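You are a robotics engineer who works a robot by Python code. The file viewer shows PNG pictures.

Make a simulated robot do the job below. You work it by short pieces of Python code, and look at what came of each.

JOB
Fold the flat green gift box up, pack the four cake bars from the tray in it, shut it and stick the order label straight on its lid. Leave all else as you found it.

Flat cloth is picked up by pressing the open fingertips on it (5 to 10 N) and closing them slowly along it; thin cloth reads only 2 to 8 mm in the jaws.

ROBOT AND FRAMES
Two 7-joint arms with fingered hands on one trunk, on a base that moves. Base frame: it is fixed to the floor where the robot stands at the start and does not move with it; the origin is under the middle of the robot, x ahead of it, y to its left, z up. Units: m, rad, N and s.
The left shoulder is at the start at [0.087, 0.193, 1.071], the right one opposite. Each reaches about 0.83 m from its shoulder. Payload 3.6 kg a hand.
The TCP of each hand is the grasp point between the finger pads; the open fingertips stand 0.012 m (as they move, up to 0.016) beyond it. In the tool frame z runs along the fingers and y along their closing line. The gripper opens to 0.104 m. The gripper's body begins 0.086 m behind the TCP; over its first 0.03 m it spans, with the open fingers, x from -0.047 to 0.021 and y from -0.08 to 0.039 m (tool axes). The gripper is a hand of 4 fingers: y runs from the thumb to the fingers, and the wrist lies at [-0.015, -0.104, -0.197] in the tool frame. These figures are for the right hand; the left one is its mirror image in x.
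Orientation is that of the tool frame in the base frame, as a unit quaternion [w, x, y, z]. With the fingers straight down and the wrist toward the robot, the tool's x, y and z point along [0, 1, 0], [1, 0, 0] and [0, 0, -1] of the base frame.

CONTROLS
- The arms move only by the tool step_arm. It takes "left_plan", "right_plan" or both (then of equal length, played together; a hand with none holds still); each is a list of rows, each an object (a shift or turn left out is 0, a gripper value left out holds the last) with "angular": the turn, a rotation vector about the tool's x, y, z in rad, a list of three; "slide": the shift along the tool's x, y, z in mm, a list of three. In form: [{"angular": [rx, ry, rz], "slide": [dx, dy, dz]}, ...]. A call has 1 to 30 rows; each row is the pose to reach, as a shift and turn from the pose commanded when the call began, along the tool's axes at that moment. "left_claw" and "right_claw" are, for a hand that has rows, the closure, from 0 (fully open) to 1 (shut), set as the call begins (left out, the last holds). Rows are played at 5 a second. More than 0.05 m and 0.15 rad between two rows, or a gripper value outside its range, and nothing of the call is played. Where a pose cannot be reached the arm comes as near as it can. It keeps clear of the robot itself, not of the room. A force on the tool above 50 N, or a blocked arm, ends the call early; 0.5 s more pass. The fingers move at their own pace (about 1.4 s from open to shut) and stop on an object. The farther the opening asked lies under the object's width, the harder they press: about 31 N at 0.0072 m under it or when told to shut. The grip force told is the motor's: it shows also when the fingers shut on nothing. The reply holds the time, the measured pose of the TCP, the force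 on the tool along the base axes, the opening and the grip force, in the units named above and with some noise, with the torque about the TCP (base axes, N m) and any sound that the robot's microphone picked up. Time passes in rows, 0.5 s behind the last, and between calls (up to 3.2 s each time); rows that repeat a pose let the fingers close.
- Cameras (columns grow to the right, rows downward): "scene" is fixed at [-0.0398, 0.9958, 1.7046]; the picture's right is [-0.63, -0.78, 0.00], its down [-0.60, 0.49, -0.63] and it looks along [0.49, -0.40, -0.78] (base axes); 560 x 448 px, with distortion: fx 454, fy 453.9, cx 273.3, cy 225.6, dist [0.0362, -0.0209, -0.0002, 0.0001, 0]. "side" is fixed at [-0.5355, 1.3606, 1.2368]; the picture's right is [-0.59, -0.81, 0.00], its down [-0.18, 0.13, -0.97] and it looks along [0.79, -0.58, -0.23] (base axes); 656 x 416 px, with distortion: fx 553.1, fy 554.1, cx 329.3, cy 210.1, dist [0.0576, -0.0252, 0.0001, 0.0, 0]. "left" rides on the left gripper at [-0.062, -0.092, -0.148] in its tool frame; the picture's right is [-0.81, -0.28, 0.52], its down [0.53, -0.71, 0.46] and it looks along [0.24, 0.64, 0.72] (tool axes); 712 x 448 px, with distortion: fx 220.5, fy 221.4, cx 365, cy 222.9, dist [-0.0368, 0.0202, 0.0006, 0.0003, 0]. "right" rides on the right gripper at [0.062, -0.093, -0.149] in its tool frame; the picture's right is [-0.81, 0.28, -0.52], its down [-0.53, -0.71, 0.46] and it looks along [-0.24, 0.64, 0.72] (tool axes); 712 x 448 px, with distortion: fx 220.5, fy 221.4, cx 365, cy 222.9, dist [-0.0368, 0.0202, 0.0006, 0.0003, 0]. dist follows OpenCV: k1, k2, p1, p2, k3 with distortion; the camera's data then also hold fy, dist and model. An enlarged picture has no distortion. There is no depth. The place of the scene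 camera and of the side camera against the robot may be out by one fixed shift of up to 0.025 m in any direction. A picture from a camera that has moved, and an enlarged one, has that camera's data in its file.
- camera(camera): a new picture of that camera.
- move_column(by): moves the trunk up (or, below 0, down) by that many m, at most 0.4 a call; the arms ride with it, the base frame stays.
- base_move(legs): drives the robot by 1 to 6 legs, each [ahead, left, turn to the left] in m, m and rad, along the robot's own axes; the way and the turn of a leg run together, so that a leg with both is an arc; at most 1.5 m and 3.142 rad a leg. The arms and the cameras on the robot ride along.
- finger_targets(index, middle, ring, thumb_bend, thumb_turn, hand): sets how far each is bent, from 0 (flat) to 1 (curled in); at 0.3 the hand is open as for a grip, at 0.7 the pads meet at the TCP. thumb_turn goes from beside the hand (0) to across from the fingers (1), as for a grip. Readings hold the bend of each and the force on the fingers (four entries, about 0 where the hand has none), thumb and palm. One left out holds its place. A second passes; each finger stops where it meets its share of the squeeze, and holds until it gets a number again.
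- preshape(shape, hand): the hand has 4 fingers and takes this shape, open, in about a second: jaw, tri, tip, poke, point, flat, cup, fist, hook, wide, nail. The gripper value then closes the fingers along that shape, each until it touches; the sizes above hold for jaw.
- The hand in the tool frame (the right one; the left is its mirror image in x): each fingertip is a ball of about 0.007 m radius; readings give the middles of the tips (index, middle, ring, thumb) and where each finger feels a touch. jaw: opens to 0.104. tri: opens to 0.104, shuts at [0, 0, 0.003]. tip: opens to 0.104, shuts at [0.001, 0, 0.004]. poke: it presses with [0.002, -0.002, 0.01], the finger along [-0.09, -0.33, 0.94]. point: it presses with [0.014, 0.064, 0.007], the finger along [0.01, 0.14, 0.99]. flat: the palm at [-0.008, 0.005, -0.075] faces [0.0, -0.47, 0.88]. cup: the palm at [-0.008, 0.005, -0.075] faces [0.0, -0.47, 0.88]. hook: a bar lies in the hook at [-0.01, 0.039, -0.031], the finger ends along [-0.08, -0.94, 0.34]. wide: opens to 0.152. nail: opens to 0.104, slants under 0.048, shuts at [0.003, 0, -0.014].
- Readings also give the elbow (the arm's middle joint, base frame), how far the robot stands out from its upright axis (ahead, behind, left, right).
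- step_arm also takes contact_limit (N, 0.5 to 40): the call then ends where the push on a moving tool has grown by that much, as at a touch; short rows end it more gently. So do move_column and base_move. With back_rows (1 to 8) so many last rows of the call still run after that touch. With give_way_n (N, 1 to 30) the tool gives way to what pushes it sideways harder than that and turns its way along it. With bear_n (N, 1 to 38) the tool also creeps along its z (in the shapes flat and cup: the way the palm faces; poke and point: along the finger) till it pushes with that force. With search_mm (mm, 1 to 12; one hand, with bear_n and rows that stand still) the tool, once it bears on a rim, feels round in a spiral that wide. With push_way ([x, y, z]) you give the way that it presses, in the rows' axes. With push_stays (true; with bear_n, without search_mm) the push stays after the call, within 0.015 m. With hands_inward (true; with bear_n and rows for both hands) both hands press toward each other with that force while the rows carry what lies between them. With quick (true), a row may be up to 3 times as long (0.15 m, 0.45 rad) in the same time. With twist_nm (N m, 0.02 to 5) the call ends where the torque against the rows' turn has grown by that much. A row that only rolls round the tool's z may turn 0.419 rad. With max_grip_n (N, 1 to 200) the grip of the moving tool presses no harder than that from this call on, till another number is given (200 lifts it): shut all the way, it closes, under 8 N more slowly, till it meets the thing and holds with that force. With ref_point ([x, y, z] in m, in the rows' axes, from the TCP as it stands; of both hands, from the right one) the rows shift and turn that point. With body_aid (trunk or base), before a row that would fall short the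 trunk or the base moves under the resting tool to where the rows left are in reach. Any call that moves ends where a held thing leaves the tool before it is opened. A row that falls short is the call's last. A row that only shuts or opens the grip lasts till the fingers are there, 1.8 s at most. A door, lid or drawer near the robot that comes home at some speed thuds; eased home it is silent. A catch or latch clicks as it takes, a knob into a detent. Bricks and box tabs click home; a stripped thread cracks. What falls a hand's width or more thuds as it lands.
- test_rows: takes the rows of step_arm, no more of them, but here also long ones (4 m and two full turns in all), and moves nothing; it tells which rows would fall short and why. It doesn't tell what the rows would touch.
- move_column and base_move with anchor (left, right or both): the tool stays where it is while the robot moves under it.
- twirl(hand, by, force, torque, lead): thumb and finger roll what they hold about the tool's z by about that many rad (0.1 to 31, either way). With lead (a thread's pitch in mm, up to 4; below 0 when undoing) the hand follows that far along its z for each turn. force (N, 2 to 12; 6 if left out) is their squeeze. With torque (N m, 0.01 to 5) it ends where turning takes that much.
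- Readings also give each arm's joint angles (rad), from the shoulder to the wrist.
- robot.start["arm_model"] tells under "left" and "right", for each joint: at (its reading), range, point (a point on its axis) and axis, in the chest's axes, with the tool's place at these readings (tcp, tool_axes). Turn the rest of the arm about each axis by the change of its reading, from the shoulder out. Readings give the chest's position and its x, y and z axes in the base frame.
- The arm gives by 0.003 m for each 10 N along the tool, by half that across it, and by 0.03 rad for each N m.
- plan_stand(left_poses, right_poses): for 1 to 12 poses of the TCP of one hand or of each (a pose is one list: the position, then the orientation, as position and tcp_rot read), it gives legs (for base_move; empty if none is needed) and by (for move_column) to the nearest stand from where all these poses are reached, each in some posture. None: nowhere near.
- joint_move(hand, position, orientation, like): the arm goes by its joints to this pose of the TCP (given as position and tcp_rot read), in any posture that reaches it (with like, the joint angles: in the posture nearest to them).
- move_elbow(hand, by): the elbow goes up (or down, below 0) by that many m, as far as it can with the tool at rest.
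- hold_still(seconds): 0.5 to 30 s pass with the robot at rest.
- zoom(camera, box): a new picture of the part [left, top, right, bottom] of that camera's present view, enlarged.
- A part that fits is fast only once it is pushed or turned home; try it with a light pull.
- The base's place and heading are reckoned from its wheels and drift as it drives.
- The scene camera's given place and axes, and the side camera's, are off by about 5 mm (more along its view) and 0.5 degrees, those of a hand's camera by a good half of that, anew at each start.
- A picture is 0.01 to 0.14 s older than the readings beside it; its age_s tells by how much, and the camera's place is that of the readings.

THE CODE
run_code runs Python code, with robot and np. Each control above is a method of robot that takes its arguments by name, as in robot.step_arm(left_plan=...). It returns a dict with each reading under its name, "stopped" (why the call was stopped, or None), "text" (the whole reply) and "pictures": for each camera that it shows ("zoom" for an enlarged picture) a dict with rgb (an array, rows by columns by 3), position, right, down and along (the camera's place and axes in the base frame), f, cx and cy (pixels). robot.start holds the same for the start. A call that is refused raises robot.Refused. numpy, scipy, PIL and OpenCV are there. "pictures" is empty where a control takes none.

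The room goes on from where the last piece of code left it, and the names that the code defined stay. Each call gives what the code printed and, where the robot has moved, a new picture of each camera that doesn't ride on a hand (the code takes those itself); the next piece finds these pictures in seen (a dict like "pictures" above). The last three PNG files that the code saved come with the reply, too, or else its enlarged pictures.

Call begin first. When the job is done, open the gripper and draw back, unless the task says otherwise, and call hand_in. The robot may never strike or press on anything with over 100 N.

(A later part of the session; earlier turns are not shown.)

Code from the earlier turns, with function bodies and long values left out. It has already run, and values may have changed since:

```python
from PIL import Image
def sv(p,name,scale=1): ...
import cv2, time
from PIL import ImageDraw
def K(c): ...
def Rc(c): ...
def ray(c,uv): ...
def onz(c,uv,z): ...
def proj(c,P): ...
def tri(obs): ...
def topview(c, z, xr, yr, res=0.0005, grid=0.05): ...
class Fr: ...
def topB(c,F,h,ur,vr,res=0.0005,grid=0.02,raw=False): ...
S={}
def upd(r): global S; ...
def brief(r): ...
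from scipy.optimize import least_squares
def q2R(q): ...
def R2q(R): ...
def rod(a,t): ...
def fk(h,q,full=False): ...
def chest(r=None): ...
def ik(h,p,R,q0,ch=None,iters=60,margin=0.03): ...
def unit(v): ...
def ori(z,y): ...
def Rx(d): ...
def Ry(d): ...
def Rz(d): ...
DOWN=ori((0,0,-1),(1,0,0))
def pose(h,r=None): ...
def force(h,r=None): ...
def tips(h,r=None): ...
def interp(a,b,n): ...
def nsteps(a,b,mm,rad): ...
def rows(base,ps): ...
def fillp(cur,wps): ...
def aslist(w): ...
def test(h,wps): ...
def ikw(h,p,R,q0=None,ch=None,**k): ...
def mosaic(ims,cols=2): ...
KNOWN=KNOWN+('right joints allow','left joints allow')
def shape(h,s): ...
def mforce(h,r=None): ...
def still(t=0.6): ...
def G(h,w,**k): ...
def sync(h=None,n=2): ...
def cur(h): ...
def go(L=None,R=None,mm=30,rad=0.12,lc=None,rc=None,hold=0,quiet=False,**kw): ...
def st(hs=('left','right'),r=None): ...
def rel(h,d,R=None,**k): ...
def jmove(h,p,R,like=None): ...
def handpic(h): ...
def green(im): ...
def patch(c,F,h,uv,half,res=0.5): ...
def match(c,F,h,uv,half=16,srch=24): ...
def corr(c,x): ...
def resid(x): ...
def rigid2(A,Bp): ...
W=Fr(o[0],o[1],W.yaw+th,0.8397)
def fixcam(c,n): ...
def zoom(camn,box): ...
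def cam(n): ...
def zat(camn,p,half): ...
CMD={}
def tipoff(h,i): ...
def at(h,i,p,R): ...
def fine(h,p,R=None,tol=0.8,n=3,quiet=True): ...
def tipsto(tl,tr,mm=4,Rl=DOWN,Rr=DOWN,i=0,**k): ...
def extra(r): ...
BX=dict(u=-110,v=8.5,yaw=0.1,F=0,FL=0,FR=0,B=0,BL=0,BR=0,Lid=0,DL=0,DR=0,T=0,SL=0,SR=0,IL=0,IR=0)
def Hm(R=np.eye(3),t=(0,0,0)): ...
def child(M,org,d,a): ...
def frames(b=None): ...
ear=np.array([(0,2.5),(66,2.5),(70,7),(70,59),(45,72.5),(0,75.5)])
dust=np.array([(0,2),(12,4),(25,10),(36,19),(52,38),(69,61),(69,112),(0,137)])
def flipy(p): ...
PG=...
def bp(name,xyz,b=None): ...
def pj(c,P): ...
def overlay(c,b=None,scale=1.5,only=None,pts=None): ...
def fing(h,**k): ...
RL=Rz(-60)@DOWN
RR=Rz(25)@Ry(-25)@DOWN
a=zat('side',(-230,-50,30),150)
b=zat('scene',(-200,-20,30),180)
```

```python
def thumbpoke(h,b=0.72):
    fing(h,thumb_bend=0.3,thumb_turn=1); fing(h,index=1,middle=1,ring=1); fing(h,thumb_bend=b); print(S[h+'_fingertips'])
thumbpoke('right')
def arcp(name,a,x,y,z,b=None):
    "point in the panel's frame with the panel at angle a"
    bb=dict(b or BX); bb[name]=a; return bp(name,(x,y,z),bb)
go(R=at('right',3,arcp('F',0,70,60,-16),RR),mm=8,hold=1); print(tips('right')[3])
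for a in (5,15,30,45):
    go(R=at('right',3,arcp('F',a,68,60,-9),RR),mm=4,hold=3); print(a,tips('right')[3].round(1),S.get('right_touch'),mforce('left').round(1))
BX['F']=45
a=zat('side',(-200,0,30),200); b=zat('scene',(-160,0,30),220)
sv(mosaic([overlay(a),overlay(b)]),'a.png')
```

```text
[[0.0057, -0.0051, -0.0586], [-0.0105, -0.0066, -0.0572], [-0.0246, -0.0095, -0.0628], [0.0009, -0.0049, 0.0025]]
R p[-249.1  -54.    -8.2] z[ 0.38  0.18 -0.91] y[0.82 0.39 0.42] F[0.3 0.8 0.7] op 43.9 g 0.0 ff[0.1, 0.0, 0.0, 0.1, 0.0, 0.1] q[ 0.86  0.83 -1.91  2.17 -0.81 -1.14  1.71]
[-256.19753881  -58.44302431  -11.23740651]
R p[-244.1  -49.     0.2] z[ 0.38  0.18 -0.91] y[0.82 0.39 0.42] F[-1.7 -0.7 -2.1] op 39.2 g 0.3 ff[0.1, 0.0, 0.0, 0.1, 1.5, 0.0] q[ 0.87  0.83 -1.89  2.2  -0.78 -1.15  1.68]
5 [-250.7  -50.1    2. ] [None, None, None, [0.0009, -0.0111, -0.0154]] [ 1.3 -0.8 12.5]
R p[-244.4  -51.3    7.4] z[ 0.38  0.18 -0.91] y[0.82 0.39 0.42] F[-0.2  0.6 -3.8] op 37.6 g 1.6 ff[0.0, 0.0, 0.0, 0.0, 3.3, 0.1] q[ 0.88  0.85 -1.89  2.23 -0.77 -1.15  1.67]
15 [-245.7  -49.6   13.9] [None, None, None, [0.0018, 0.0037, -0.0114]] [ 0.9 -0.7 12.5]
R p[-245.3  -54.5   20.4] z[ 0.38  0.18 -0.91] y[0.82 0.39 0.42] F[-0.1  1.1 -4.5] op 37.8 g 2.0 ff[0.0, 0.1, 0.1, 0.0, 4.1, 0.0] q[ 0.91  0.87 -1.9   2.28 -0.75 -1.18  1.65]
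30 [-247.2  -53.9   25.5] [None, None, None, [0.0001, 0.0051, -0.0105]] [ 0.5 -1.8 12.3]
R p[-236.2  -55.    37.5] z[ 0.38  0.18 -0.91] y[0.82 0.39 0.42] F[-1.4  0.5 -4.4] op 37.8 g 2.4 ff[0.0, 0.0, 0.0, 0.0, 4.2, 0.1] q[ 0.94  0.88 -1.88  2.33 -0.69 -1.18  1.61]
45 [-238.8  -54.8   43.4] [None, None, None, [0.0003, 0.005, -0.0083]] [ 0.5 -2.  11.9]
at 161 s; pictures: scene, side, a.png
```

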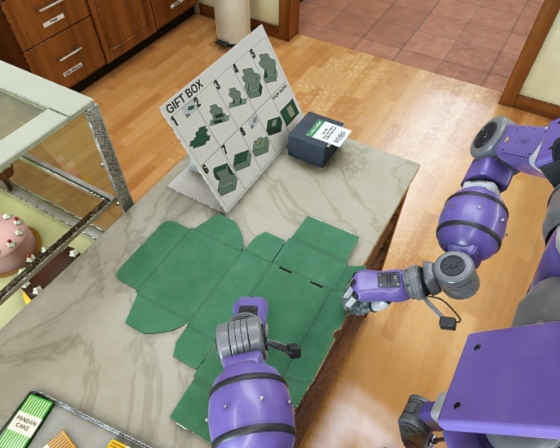

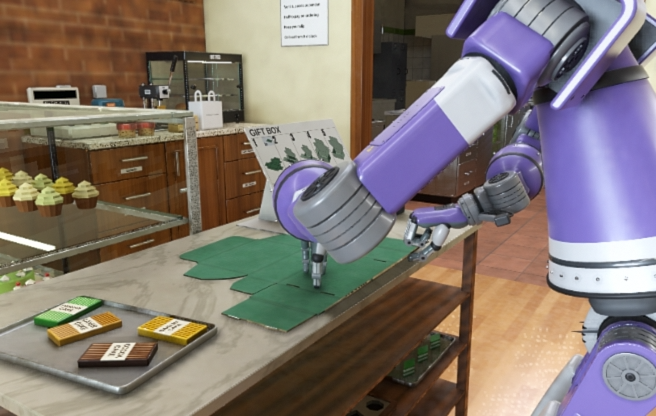

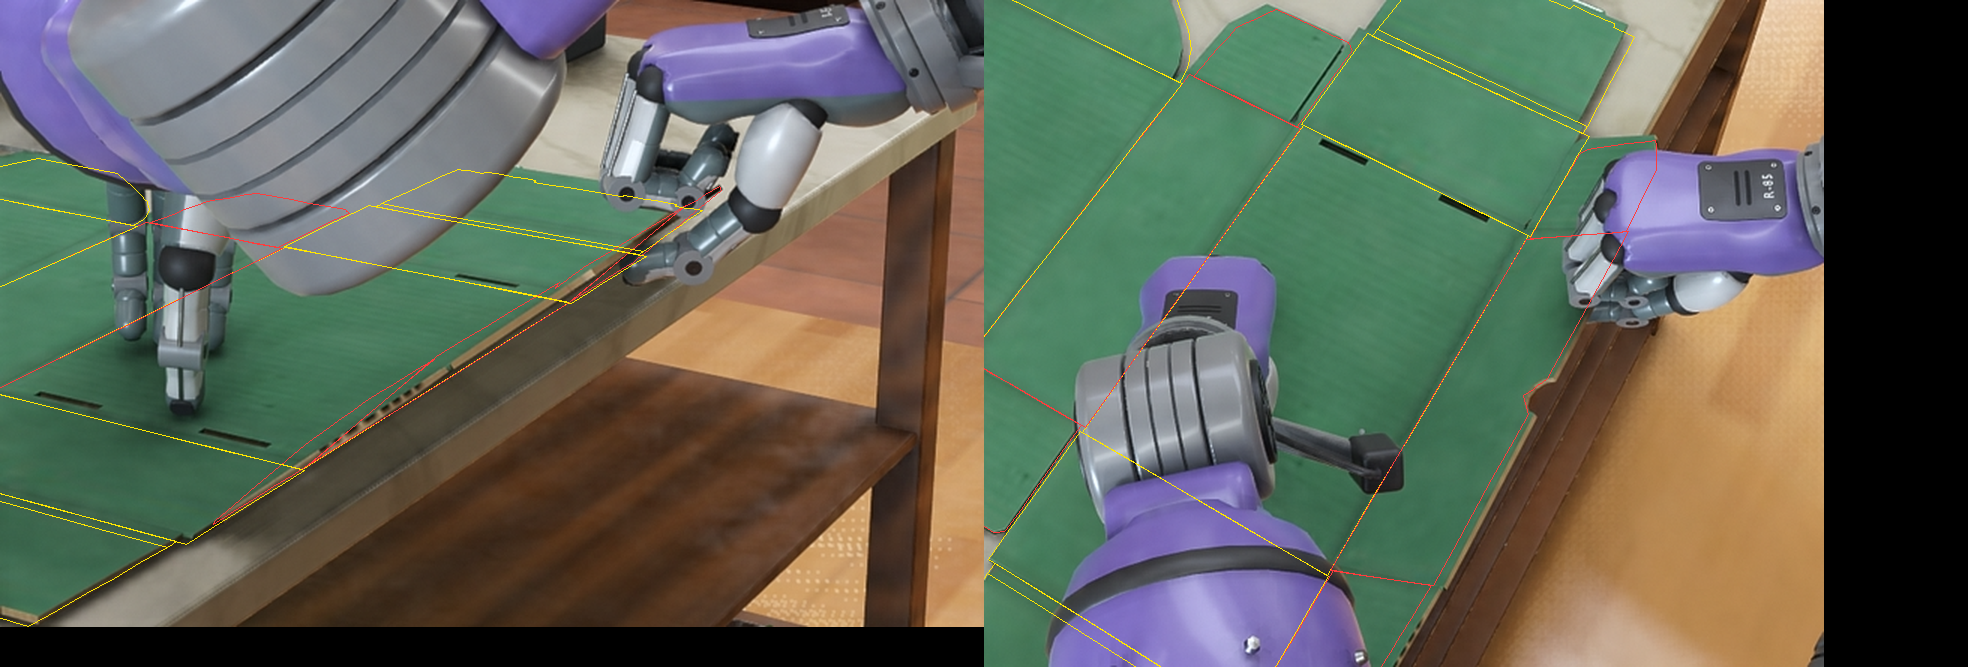

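```python
for a in (30,15,0):
    go(R=at('right',3,arcp('F',a,68,60,-9),RR),mm=5,hold=3,quiet=True); print(a,tips('right')[3].round(1),S.get('right_touch'),mforce('right').round(1),S['right_finger forces'])
go(R=at('right',3,arcp('F',0,95,60,-14),RR),mm=8,quiet=True)
CMD['left']=pose('left')
rel('left',(0,0,20),quiet=True)
RL=Rz(-88)@DOWN
go(L=((-100,5,35),RL),lc=0.0,hold=2); fine('left',(-100,5,22),RL)
go(L=(None,None),hold=8,bear_n=20,push_stays=True); print(tips('left'))
BX['F']=10
a=zat('side',(-200,0,30),200); b=zat('scene',(-160,0,30),220); c=cam('right')
sv(mosaic([overlay(a),overlay(b),overlay(c)]),'a.png')
```

```text
30 [-245.9  -54.2   30.1] [None, None, None, [-0.0001, 0.0074, -0.0103]] [-0.4 -0.2 -2.1] [0.1, 0.1, 0.1, 0.0, 1.7, 0.0]
15 [-253.1  -53.3   12.8] None [ 0.2  0.3 -0.1] [0.0, 0.0, 0.1, 0.1, 0.1, 0.1]
0 [-251.6  -55.2   -8.6] [None, [-0.0078, -0.0023, -0.0336], None, None] [-0.7  0.5  1.3] [0.1, 1.1, 0.1, 0.0, 0.1, 0.0]
  !! left off by 8.4 mm 0.003 rad
L p[-101.6    8.3   27.4] z[-0. -0. -1.] y[ 0.03 -1.    0.  ] F[-0.3 -0.2  0.1] op 97.7 g 0.0 ff[0.0, 0.0, 0.0, 0.0, 0.0, 0.1] q[ 1.03  0.52 -1.09  1.57  1.32 -1.07 -0.76]
L p[-99.2   2.9  12.2] z[ 0.02 -0.03 -1.  ] y[ 0.03 -1.    0.03] F[-1.7  3.2 13.9] op 94.9 g 0.2 ff[0.0, 19.4, 0.0, 0.0, 1.5, 0.0] q[ 1.    0.5  -1.08  1.52  1.33 -1.03 -0.82]
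[[-103.30733264  -51.88745077   10.22864338]
 [ -86.27029983  -55.50333081   10.29881982]
 [ -70.08184447  -55.96047396   13.06014797]
 [-101.65781053   62.05218903    8.93343725]]
at 174 s; pictures: scene, side
```

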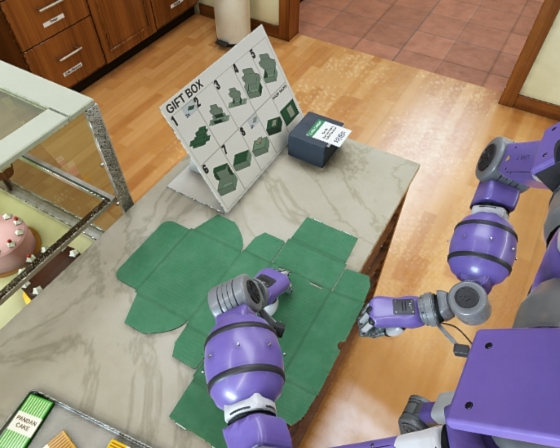

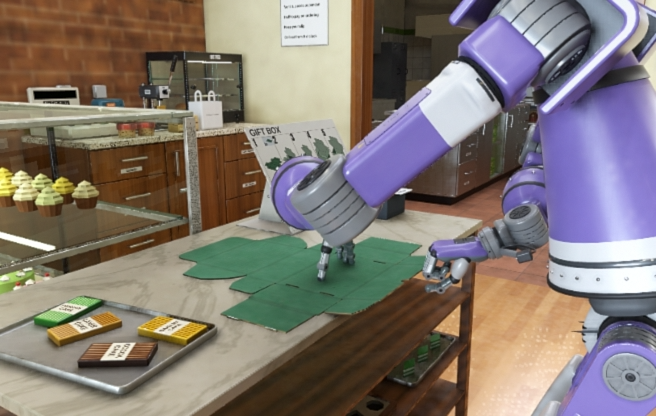

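```python
BX['F']=15
def look(p=(-150,0,30),half=220,only=None,name='a.png',cams=('side','scene'),scale=1.3,ov=True):
    cs=[zat(n,p,half) if n in('side','scene') else cam(n) for n in cams]
    ims=[overlay(c,only=only if ov else [],scale=scale) for c in cs]
    M=mosaic(ims); sv(M,name,min(1,1700/M.shape[1])); return cs
cs=look()
```

```text
at 176 s; pictures: a.png
```

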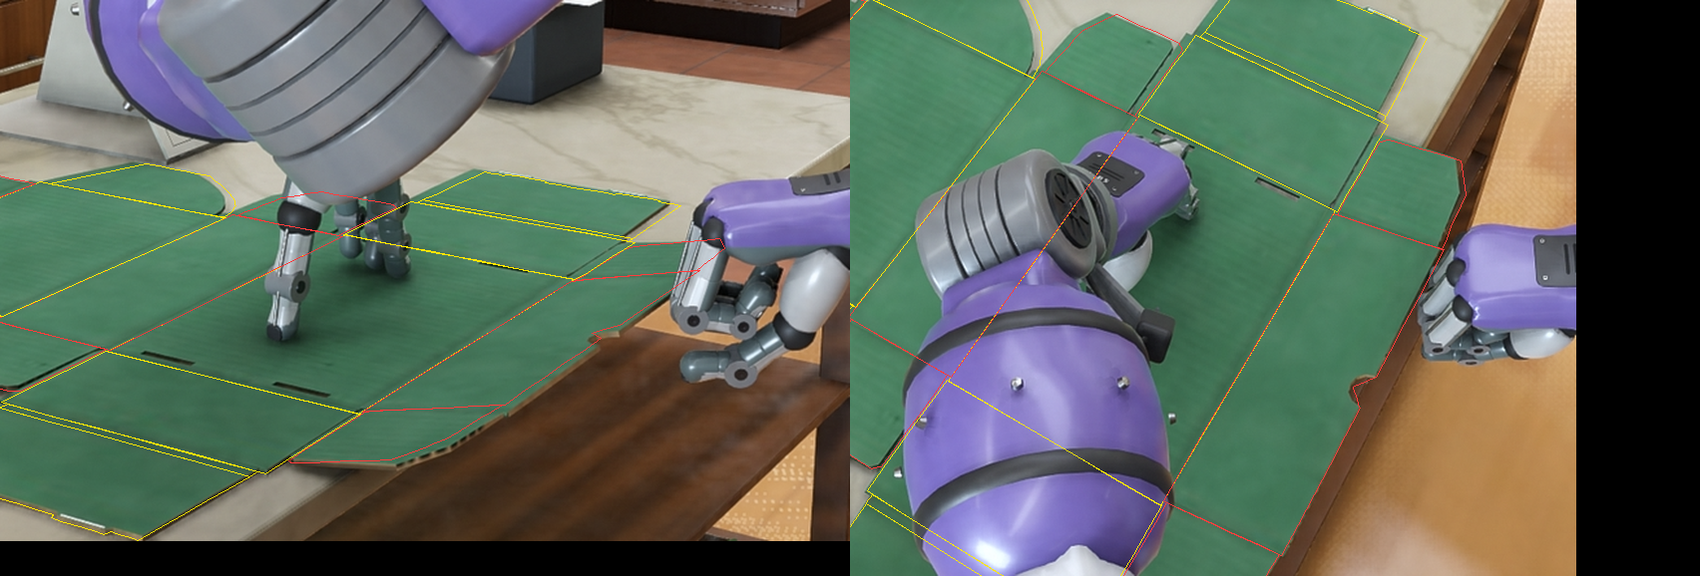

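```python
from scipy.ndimage import map_coordinates
from matplotlib.path import Path as MPath
```

```text
Traceback (most recent call last):
  File "code28", line 3, in <module>
    from matplotlib.path import Path as MPath
ModuleNotFoundError: No module named 'matplotlib'
at 176 s; pictures: none, as the robot has not moved
```

```python
from scipy.ndimage import map_coordinates
def inpoly(pg,P):
    x,y=P[:,0],P[:,1]; ins=np.zeros(len(P),bool)
    for i in range(len(pg)):
        a=pg[i];b=pg[(i+1)%len(pg)]
        if a[1]==b[1]: continue
        ins^=((a[1]>y)!=(b[1]>y))&(x<(b[0]-a[0])*(y-a[1])/(b[1]-a[1])+a[0])
    return ins
SM=[]
for n,pg in PG.items():
    if n=='floor' or n[0]=='P': continue
    for i in range(len(pg)):
        a=pg[i].astype(float);b=pg[(i+1)%len(pg)].astype(float)
        if a[0]==0 and b[0]==0: continue
        if n in('F','B','Lid') and abs(a[1])==abs(b[1]) and a[1]==b[1]: continue
        if n in('B','Lid','SL','SR') and a[0]==b[0]: continue
        Ln=np.linalg.norm(b-a); k=int(Ln/6)
        if k<1: continue
        t=(b-a)/Ln; nn=np.array([t[1],-t[0]])
        if inpoly(pg,((a+b)/2+nn)[None])[0]: nn=-nn
        for s in (np.arange(k)+0.5)/k: SM.append((n,a+(b-a)*s,t,nn))
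for sv_ in (1,-1):
    for su in (1,-1):
        for x in (30,36,42,48):
            SM.append(('floor',np.array([su*x,sv_*104.5]),np.array([1.,0]),np.array([0,sv_*1.]))); SM.append(('floor',np.array([su*x,sv_*108.8]),np.array([1.,0]),np.array([0,-sv_*1.])))
SMn=np.array([s[0] for s in SM]); SMp=np.array([s[1] for s in SM]); SMt=np.array([s[2] for s in SM]); SMo=np.array([s[3] for s in SM])
def samples(b,cpos,side=None):
    M=frames(b); Ms=np.array([M[n] for n in SMn]); R=Ms[:,:3,:3]; P=np.einsum('nij,nj->ni',R[:,:,:2],SMp)+Ms[:,:3,3]
    if side is None: side=np.sign(np.einsum('ni,ni->n',R[:,:,2],cpos-P))
    return P+1.5*side[:,None]*R[:,:,2],np.einsum('nij,nj->ni',R[:,:,:2],SMt),np.einsum('nij,nj->ni',R[:,:,:2],SMo),side,R[:,:,2]
def visible(b,P,cpos):
    M=frames(b); vis=np.ones(len(P),bool)
    for n,pg in PG.items():
        Mi=np.linalg.inv(M[n]); a=P@Mi[:3,:3].T+Mi[:3,3]; c=Mi[:3,:3]@cpos+Mi[:3,3]
        t=a[:,2]/(a[:,2]-c[2]+1e-9); X=a+(c-a)*t[:,None]
        vis&=~((t>0)&(t<1)&(np.abs(a[:,2])>2.0)&inpoly(pg,X[:,:2])&(SMn!=n))
    return vis
def fit(cs,keys,b0=None,rng=(12,8,5,3,2),show=True):
    b=dict(b0 or BX); keys=keys.split() if isinstance(keys,str) else keys
    for k in keys: b.setdefault(k,0)
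    gs=[cv2.GaussianBlur(green(c['rgb']),(0,0),0.7) for c in cs]; xs=np.array([b[k] for k in keys],float)
    for rg in rng:
        D=[]
        for c,g in zip(cs,gs):
            cp=W.l(c['position'])*1000; P,T,O,side,N=samples(b,cp); uv=pj(c,P); tt=pj(c,P+T)-uv; oo=pj(c,P+O)-uv
            nn=np.c_[tt[:,1],-tt[:,0]]; nn/=np.linalg.norm(nn,axis=1)[:,None]+1e-9; sg=np.einsum('ni,ni->n',nn,oo); nn*=np.sign(sg)[:,None]
            pxmm=c['f']/np.linalg.norm(P-cp,axis=1); H,Wd=g.shape
            ok=visible(b,P,cp)&(uv[:,0]>3)&(uv[:,1]>3)&(uv[:,0]<Wd-4)&(uv[:,1]<H-4)&(np.abs(sg)>0.12*pxmm)
            s=np.linspace(-1,1,49)[None]*np.maximum(rg*pxmm,2.5)[:,None]
            def prof(o): return map_coordinates(g,[uv[:,1:2]+nn[:,1:2]*(s+o),uv[:,0:1]+nn[:,0:1]*(s+o)],order=1,mode='nearest')
            gi=prof(-1.2);go_=prof(1.2); e=(gi-go_)*(prof(-2.5)>0.11); sc_=e*np.exp(-0.5*(np.linspace(-1,1,49)/0.8)**2); j=sc_.argmax(1); ar=np.arange(len(j))
            ok&=(e[ar,j]>0.04)&(j>0)&(j<48)
            D.append((c,cp,side,ok,uv+nn*s[ar,j][:,None],nn,pxmm))
        def res(x):
            bb=dict(b); bb.update(zip(keys,x)); out=[]
            for c,cp,side,ok,tg,nn,pxmm in D:
                P=samples(bb,cp,side)[0]; out.append((np.einsum('ni,ni->n',pj(c,P)-tg,nn)/pxmm)[ok])
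            return np.concatenate(out+[(x-xs)/15])
        so=least_squares(res,[b[k] for k in keys],loss='cauchy',f_scale=max(0.7,rg/5),max_nfev=15); b.update(zip(keys,[float(v) for v in so.x]))
    try: sd_=np.sqrt(np.diag(np.linalg.inv(so.jac.T@so.jac)))
    except Exception: sd_=np.zeros(len(keys))
    if show: print('fit',' '.join(f'{k}={b[k]:.1f}({s:.1f})' for k,s in zip(keys,sd_)),'n',[int(d[3].sum()) for d in D],'med %.2f'%np.median(np.abs(so.fun)))
    return b
t0=time.time(); BX=fit(cs,'u v yaw F FL FR'); print(time.time()-t0)
M=mosaic([overlay(c,scale=1.3) for c in cs]); sv(M,'a.png')
```

```text
fit u=-107.0(0.1) v=9.1(0.2) yaw=1.0(0.0) F=10.3(0.2) FL=0.7(0.3) FR=0.1(0.3) n [211, 151] med 0.20
0.6255524158477783
at 176 s; pictures: a.png
```

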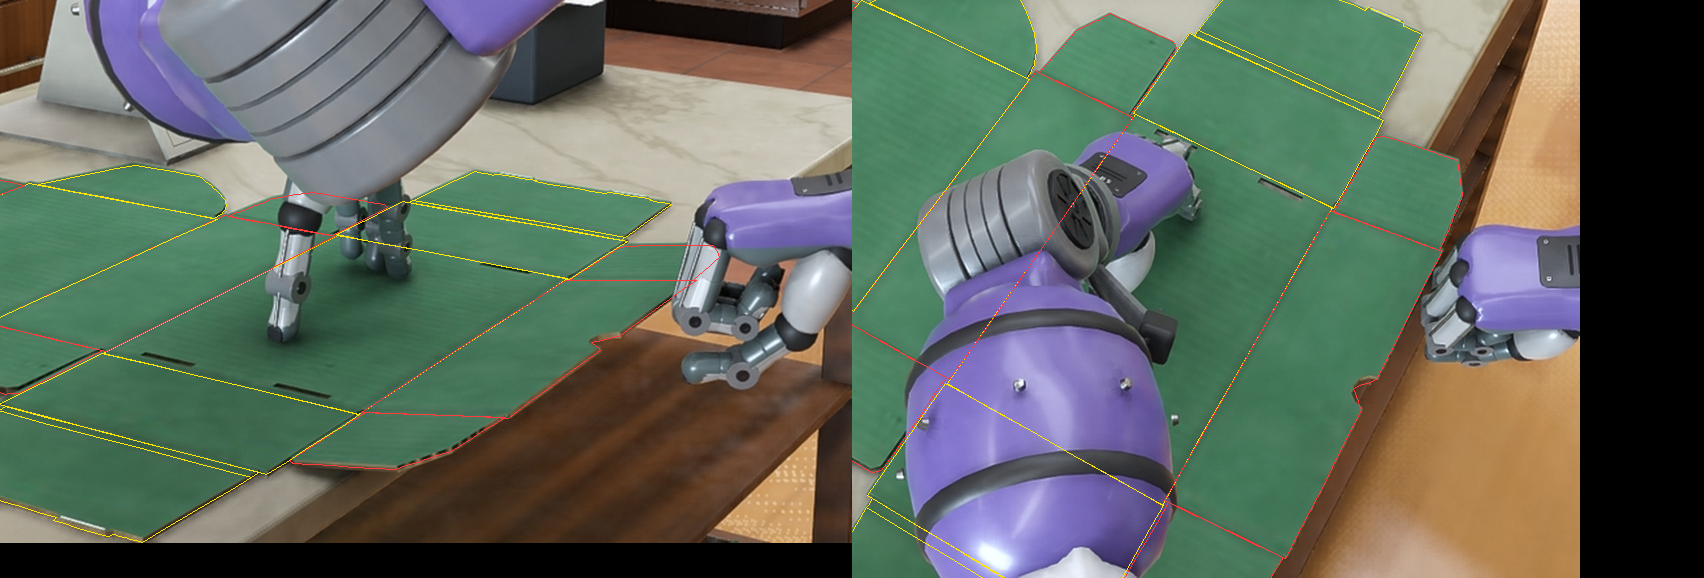

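```python
go(R=at('right',3,arcp('F',10,92,36,-14),RR),mm=8,quiet=True)
go(R=at('right',3,arcp('F',10,66,36,-12),RR),mm=8,quiet=True)
def thumbarc(h,name,angs,x,y,R,i=3,z=-9,mm=5):
    for a in angs:
        G(h,at(h,i,arcp(name,a,x,y,z),R),mm=mm,hold=2,quiet=True)
        print(a,tips(h)[i].round(1),mforce(h).round(1),S[h+'_finger forces'],S.get(h+'_touch'))
thumbarc('right','F',(25,40,55,70,85,100),64,36,RR)
BX['F']=97
cs=look(); BX=fit(cs,'u v yaw F FL FR')
```

```text
25 [-239.9  -33.7   18.9] [-0.5  0.7 -1.7] [0.0, 0.0, 0.1, 0.0, 1.9, 0.0] [None, None, None, [0.0, 0.0083, -0.012]]
40 [-236.6  -33.2   32.3] [-1.  -0.1 -4. ] [0.0, 0.0, 0.0, 0.1, 3.9, 0.0] [None, None, None, [0.0001, 0.0054, -0.0095]]
55 [-225.3  -31.8   45.9] [-2.  -1.  -4.1] [0.0, 0.1, 0.0, 0.1, 4.2, 0.0] [None, None, None, [-0.0012, 0.005, -0.0072]]
70 [-211.4  -31.3   56.6] [-2.3 -0.4 -3.9] [0.0, 0.0, 0.0, 0.1, 3.8, 0.0] [None, None, None, [-0.0003, 0.0047, -0.0054]]
85 [-194.5  -31.1   66.2] [-3.5 -0.2 -2.1] [0.0, 0.0, 0.1, 0.0, 3.7, 0.0] [None, None, None, [-0.0041, 0.0021, 0.0012]]
100 [-177.8  -30.5   69. ] [-3.6  0.1 -1.1] [0.1, 0.0, 0.0, 0.0, 3.3, 0.0] [None, None, None, [-0.0042, 0.0046, 0.0017]]
fit u=-105.8(0.1) v=8.0(0.3) yaw=1.2(0.0) F=102.0(0.2) FL=-0.8(0.4) FR=0.3(0.4) n [229, 103] med 0.17
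at 190 s; pictures: scene, side, a.png
```

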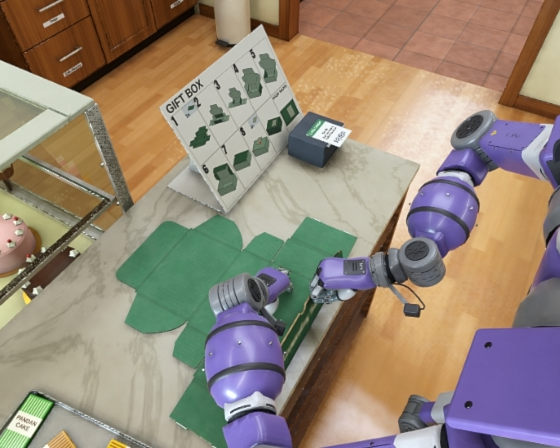

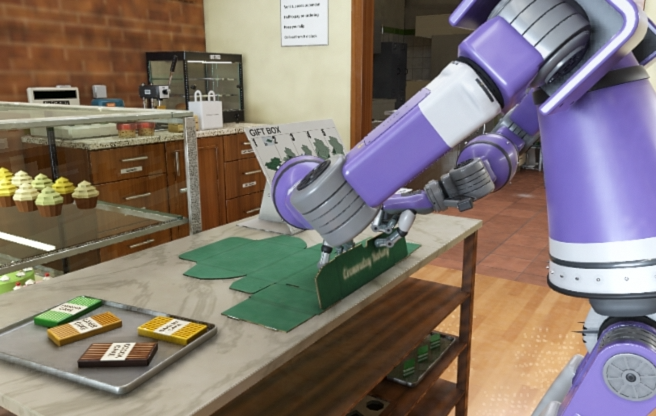

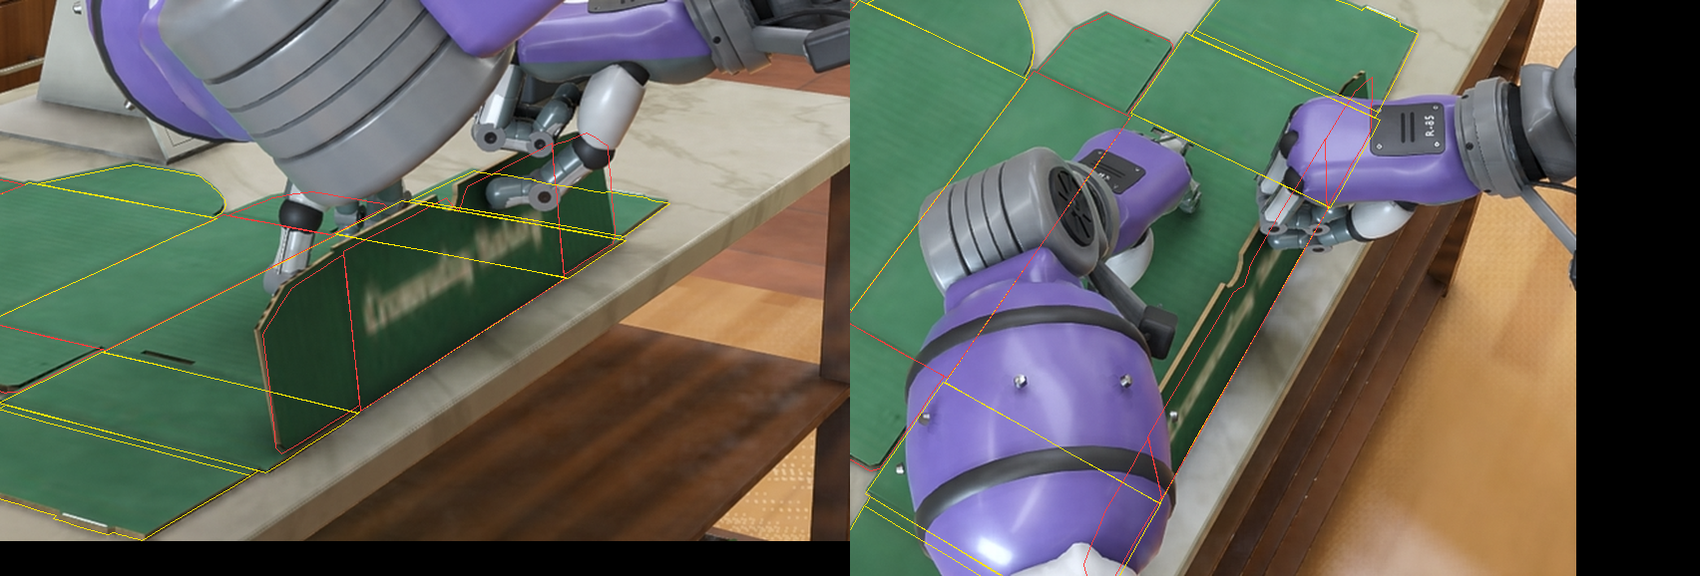

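```python
def child(M,org,d,a):
    return M@Hm(Rz(d),(org[0],org[1],1.5))@Hm(Ry(-a))@Hm(t=(0,0,-1.5))
BX['F']=97; BX=fit(cs,'u v yaw F FL FR')
thumbarc('right','F',(92,84,76,68,60),64,36,RR)
BX['F']=70
cs=look(); BX=fit(cs,'u v yaw F FL FR')
still(5)
cs=look(); BX=fit(cs,'u v yaw F FL FR')
```

```text
fit u=-105.9(0.1) v=8.1(0.3) yaw=1.2(0.0) F=102.0(0.3) FL=0.3(0.5) FR=1.5(0.4) n [229, 104] med 0.26
92 [-185.1  -31.8   70.5] [-1.8  0.7  0.4] [0.1, 0.0, 0.0, 0.1, 2.1, 0.0] [None, None, None, [-0.0041, 0.0093, -0.0007]]
84 [-194.3  -32.7   64.8] [-1.2  0.4  0.1] [0.0, 0.0, 0.0, 0.1, 1.1, 0.1] [None, None, None, [-0.0041, 0.0086, -0.0007]]
76 [-203.3  -32.4   62.9] [-0.3  0.2 -0.1] [0.0, 0.1, 0.0, 0.0, 0.4, 0.0] [None, None, None, [-0.0024, 0.0113, -0.0065]]
68 [-212.9  -32.7   57.4] [-0.2  0.4  0.2] [0.1, 0.1, 0.0, 0.0, 0.1, 0.1] None
60 [-220.4  -32.6   53.8] [-1.1 -0.1  3.9] [0.1, 4.0, 0.0, 0.0, 0.1, 0.0] [None, [-0.0105, 0.0177, -0.0242], None, None]
fit u=-105.7(0.2) v=8.1(0.2) yaw=1.2(0.0) F=67.9(0.2) FL=-0.4(0.4) FR=0.4(0.4) n [182, 136] med 0.25
fit u=-105.8(0.2) v=8.0(0.2) yaw=1.2(0.0) F=63.7(0.2) FL=-0.4(0.4) FR=0.1(0.4) n [151, 139] med 0.18
at 205 s; pictures: scene, side, a.png
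```

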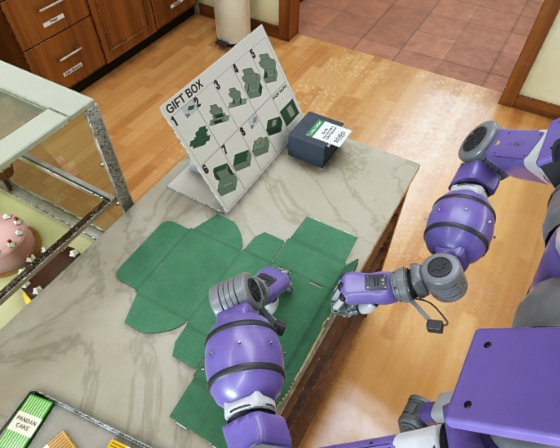

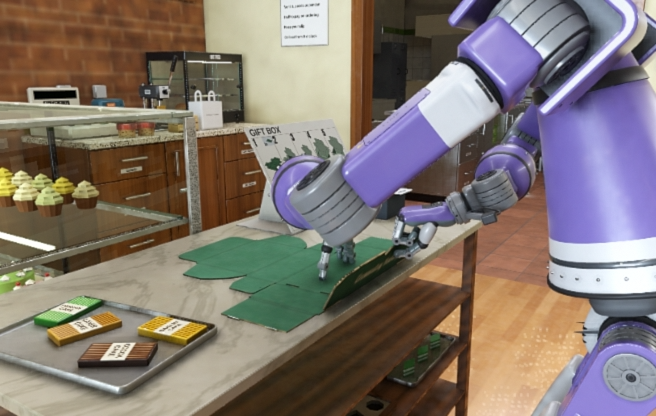

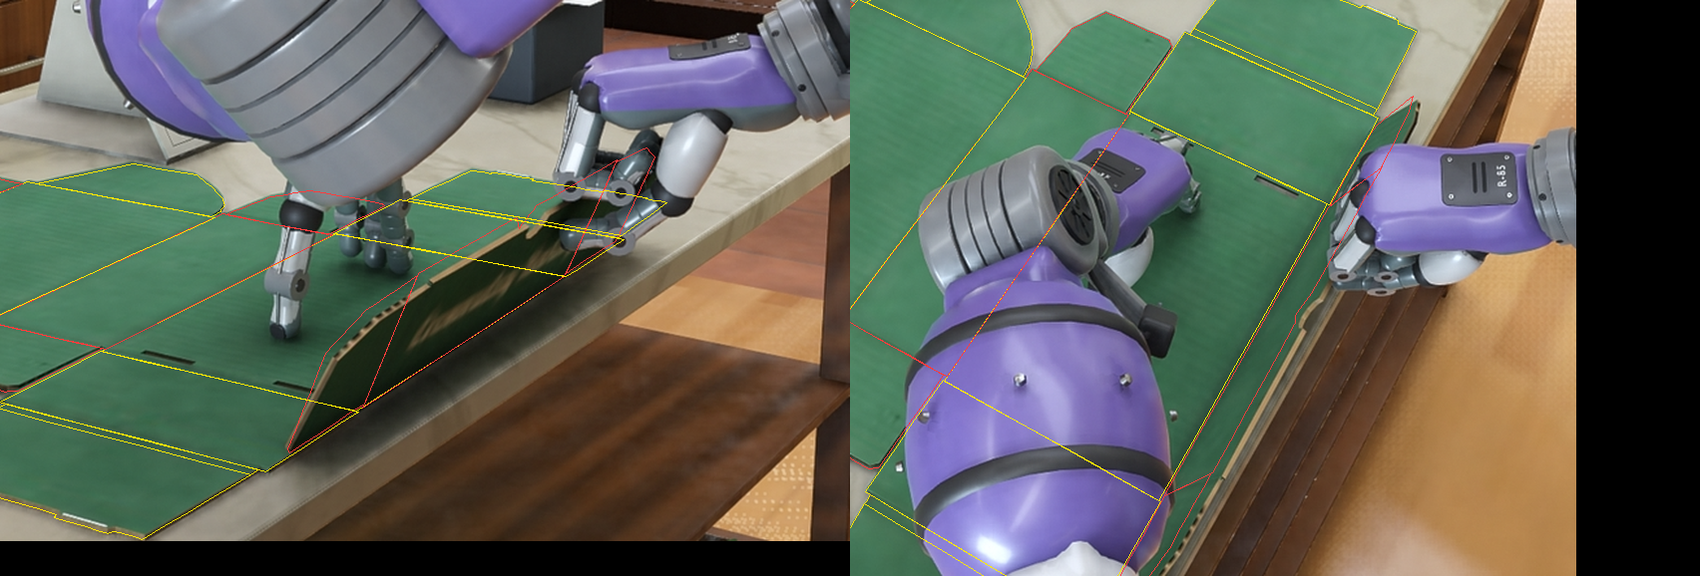

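```python
go(R=at('right',3,arcp('F',66,72,36,-10),RR),mm=4,quiet=True,hold=2); print(S['right_finger forces'])
BX['F']=68; cs=look(); BX=fit(cs,'u v yaw F')
thumbarc('right','F',(80,95,108,118,127),65,36,RR,z=-10.5)
BX['F']=125; cs=look(); BX=fit(cs,'u v yaw F'); cs=look()
```

```text
[0.1, 0.0, 0.1, 0.1, 0.1, 0.1]
fit u=-105.7(0.1) v=8.0(0.2) yaw=1.2(0.0) F=67.4(0.2) n [174, 141] med 0.18
80 [-200.9  -31.1   61.7] [-0.9  0.3  0.1] [0.0, 0.0, 0.0, 0.1, 0.7, 0.0] [None, None, None, [-0.0043, 0.0091, -0.0016]]
95 [-185.4  -30.1   69.5] [-2.5  0.1 -0.9] [0.1, 0.0, 0.0, 0.0, 2.0, 0.0] [None, None, None, [-0.0042, 0.0074, 0.0004]]
108 [-170.1  -32.6   70.6] [-2.9  0.3  0.2] [0.0, 0.1, 0.1, 0.0, 2.6, 0.0] [None, None, None, [-0.0038, 0.007, -0.0006]]
118 [-159.8  -31.7   65.1] [-3.1 -0.8  0.1] [0.1, 0.0, 0.1, 0.0, 3.0, 0.0] [None, None, None, [-0.0045, 0.007, -0.0007]]
127 [-150.4  -30.7   61.7] [-4.7  0.5 -0.8] [0.1, 0.0, 0.0, 0.0, 4.7, 0.0] [None, None, None, [-0.0036, 0.0063, 0.0013]]
fit u=-106.0(0.1) v=8.2(0.3) yaw=1.2(0.0) F=127.1(0.4) n [215, 90] med 0.26
at 218 s; pictures: scene, side, a.png
```

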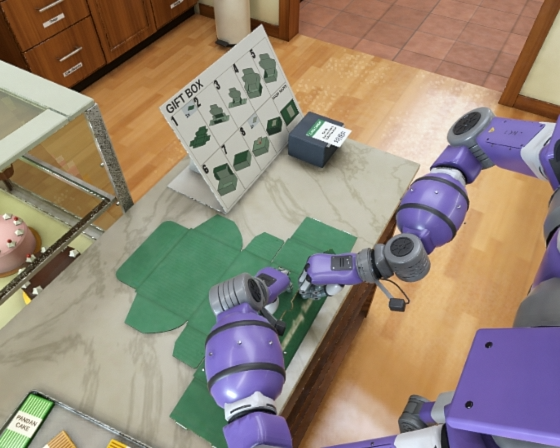

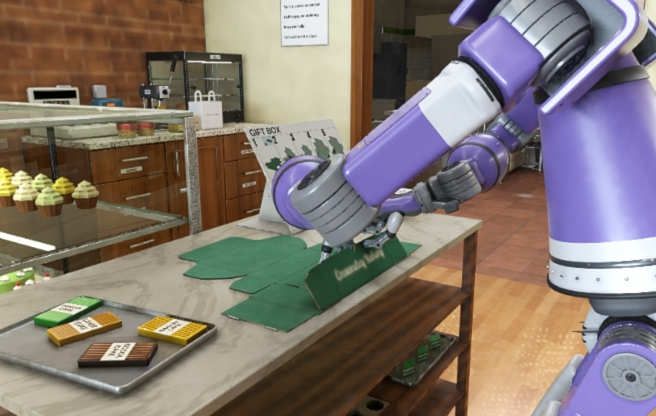

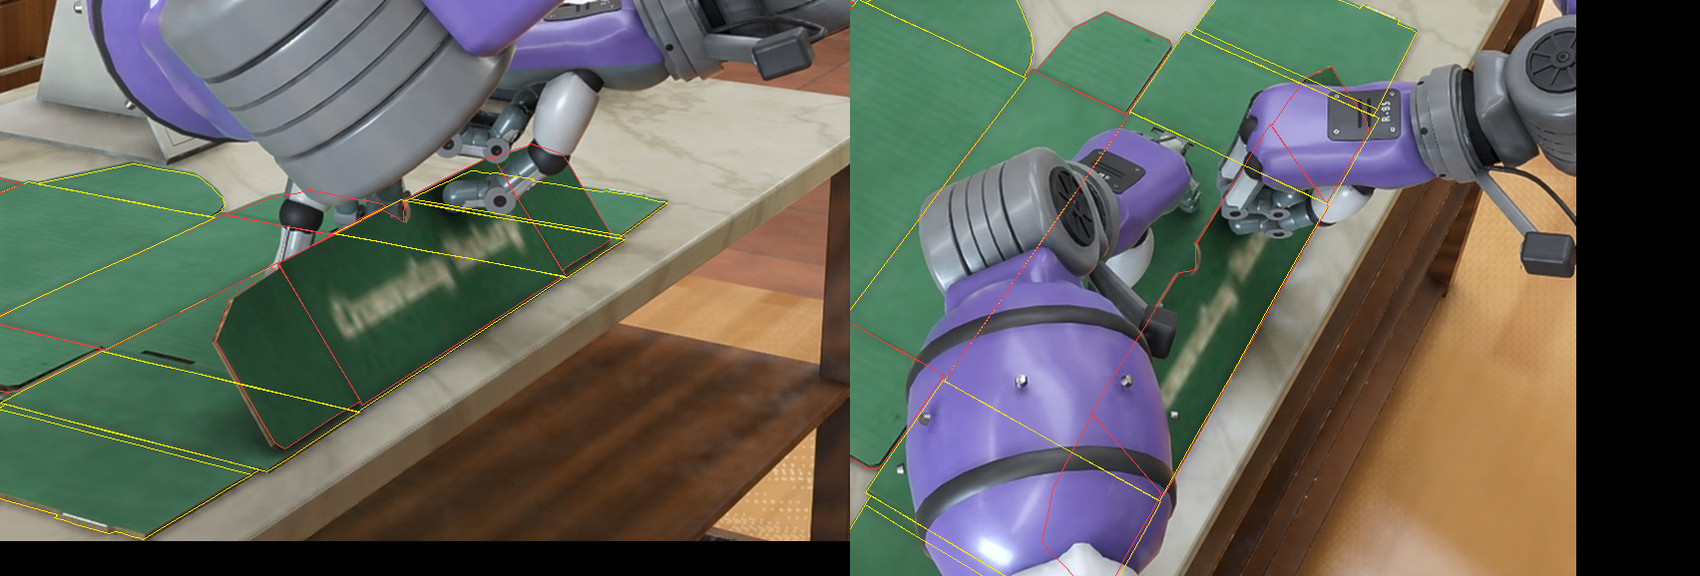

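```python
still(3); print(mforce('right'))
thumbarc('right','F',(115,105,97,90,80),69,36,RR,z=-10.5)
go(R=at('right',3,(-235,-40,80),RR),quiet=True)
BX['F']=90; cs=look(); BX=fit(cs,'u v yaw F')
still(10); cs=look(); BX=fit(cs,'u v yaw F')
```

```text
[-3.13391289  0.13924801  0.08      ]
115 [-160.1  -30.4   68.9] [-1.  -0.2  0.5] [0.1, 0.0, 0.0, 0.1, 1.2, 0.0] [None, None, None, [-0.0039, 0.0088, -0.0007]]
105 [-170.7  -30.5   74.9] [-0.5 -0.   0.6] [0.0, 0.1, 0.0, 0.0, 0.7, 0.0] [None, None, None, [-0.0038, 0.0096, -0.0011]]
97 [-182.4  -31.8   71.1] [0.6 0.4 0.2] [0.1, 0.0, 0.0, 0.0, 0.1, 0.0] None
90 [-191.1  -31.5   71.5] [-0.2  0.1 -0.1] [0.0, 0.0, 0.1, 0.0, 0.0, 0.1] None
80 [-203.4  -32.3   68.2] [-0.1  0.3 -0.3] [0.0, 0.0, 0.0, 0.0, 0.0, 0.1] None
fit u=-105.7(0.1) v=7.9(0.3) yaw=1.2(0.0) F=87.6(0.2) n [169, 146] med 0.18
fit u=-105.7(0.1) v=7.9(0.3) yaw=1.2(0.0) F=87.5(0.2) n [170, 146] med 0.18
at 241 s; pictures: scene, side, a.png
```

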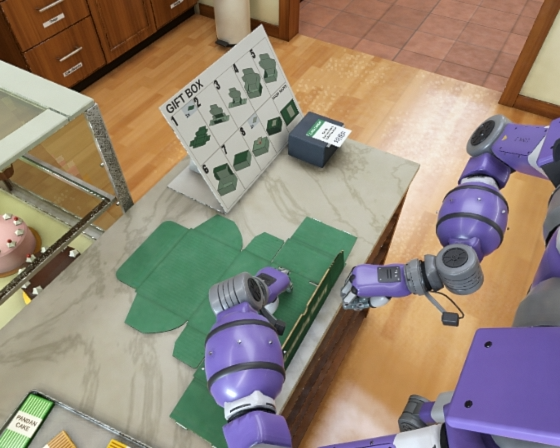

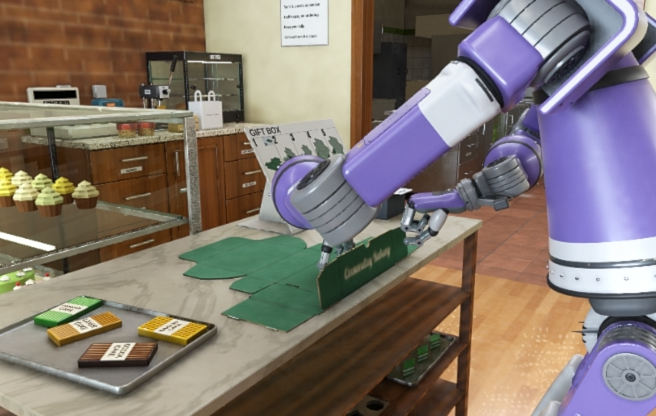

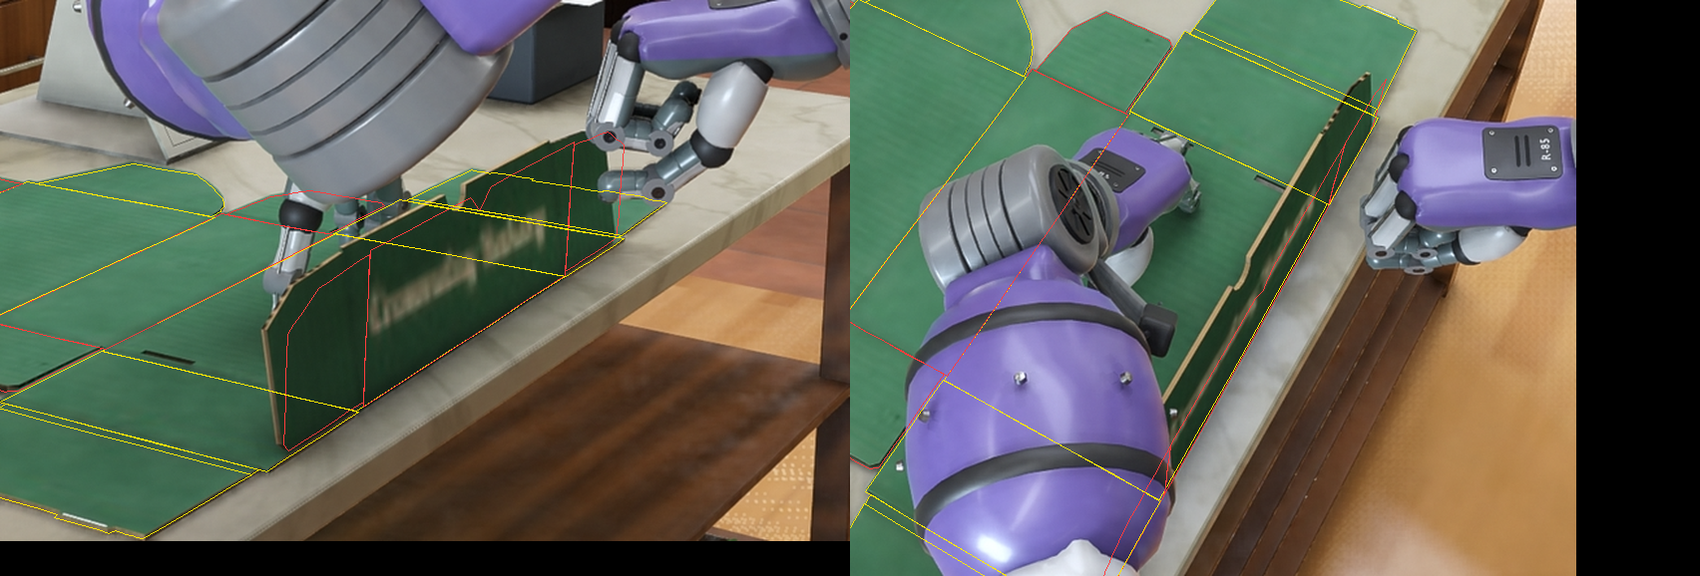

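```python
def score(cs,b,gs,w=1.5):
    s=0
    for c,g in zip(cs,gs):
        cp=W.l(c['position'])*1000; P,T,O,side,N=samples(b,cp); uv=pj(c,P); tt=pj(c,P+T)-uv; oo=pj(c,P+O)-uv
        nn=np.c_[tt[:,1],-tt[:,0]]; nn/=np.linalg.norm(nn,axis=1)[:,None]+1e-9; sg=np.einsum('ni,ni->n',nn,oo); nn*=np.sign(sg)[:,None]
        pxmm=c['f']/np.linalg.norm(P-cp,axis=1); H,Wd=g.shape
        ok=visible(b,P,cp)&(uv[:,0]>3)&(uv[:,1]>3)&(uv[:,0]<Wd-4)&(uv[:,1]<H-4)
        ss=np.linspace(-1,1,5)[None]*(w*pxmm)[:,None]
        def prof(o): return map_coordinates(g,[uv[:,1:2]+nn[:,1:2]*(ss+o),uv[:,0:1]+nn[:,0:1]*(ss+o)],order=1,mode='nearest')
        e=(np.clip(prof(-1.5)-prof(1.5),0,0.15)*(prof(-2.5)>0.11)).max(1); s+=((e-0.03)*ok).sum()
    return s
def scan(cs,key,lo,hi,step=3,b=None):
    b=dict(b or BX); gs=[cv2.GaussianBlur(green(c['rgb']),(0,0),0.7) for c in cs]; vs=np.arange(lo,hi+1e-6,step); sc=[]
    for v in vs: b[key]=float(v); sc.append(score(cs,b,gs))
    b[key]=float(vs[np.argmax(sc)]); return b
def show(cs,name='a.png',only=None,scale=1.3,pts=None):
    M=mosaic([overlay(c,only=only,scale=scale,pts=pts) for c in cs]); sv(M,name,min(1,1700/M.shape[1]))
def snap(p=(-100,0,40),half=260,cams=('side','scene')): return [zat(n,p,half) if n in('side','scene') else cam(n) for n in cams]
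BX=scan(cs,'F',60,130); BX=fit(cs,'u v yaw F FL FR',rng=(4,3,2)); show(cs)
```

```text
fit u=-105.8(0.1) v=8.1(0.2) yaw=1.2(0.0) F=98.7(0.2) FL=-0.1(0.5) FR=1.3(0.3) n [228, 155] med 0.28
at 241 s; pictures: a.png
```

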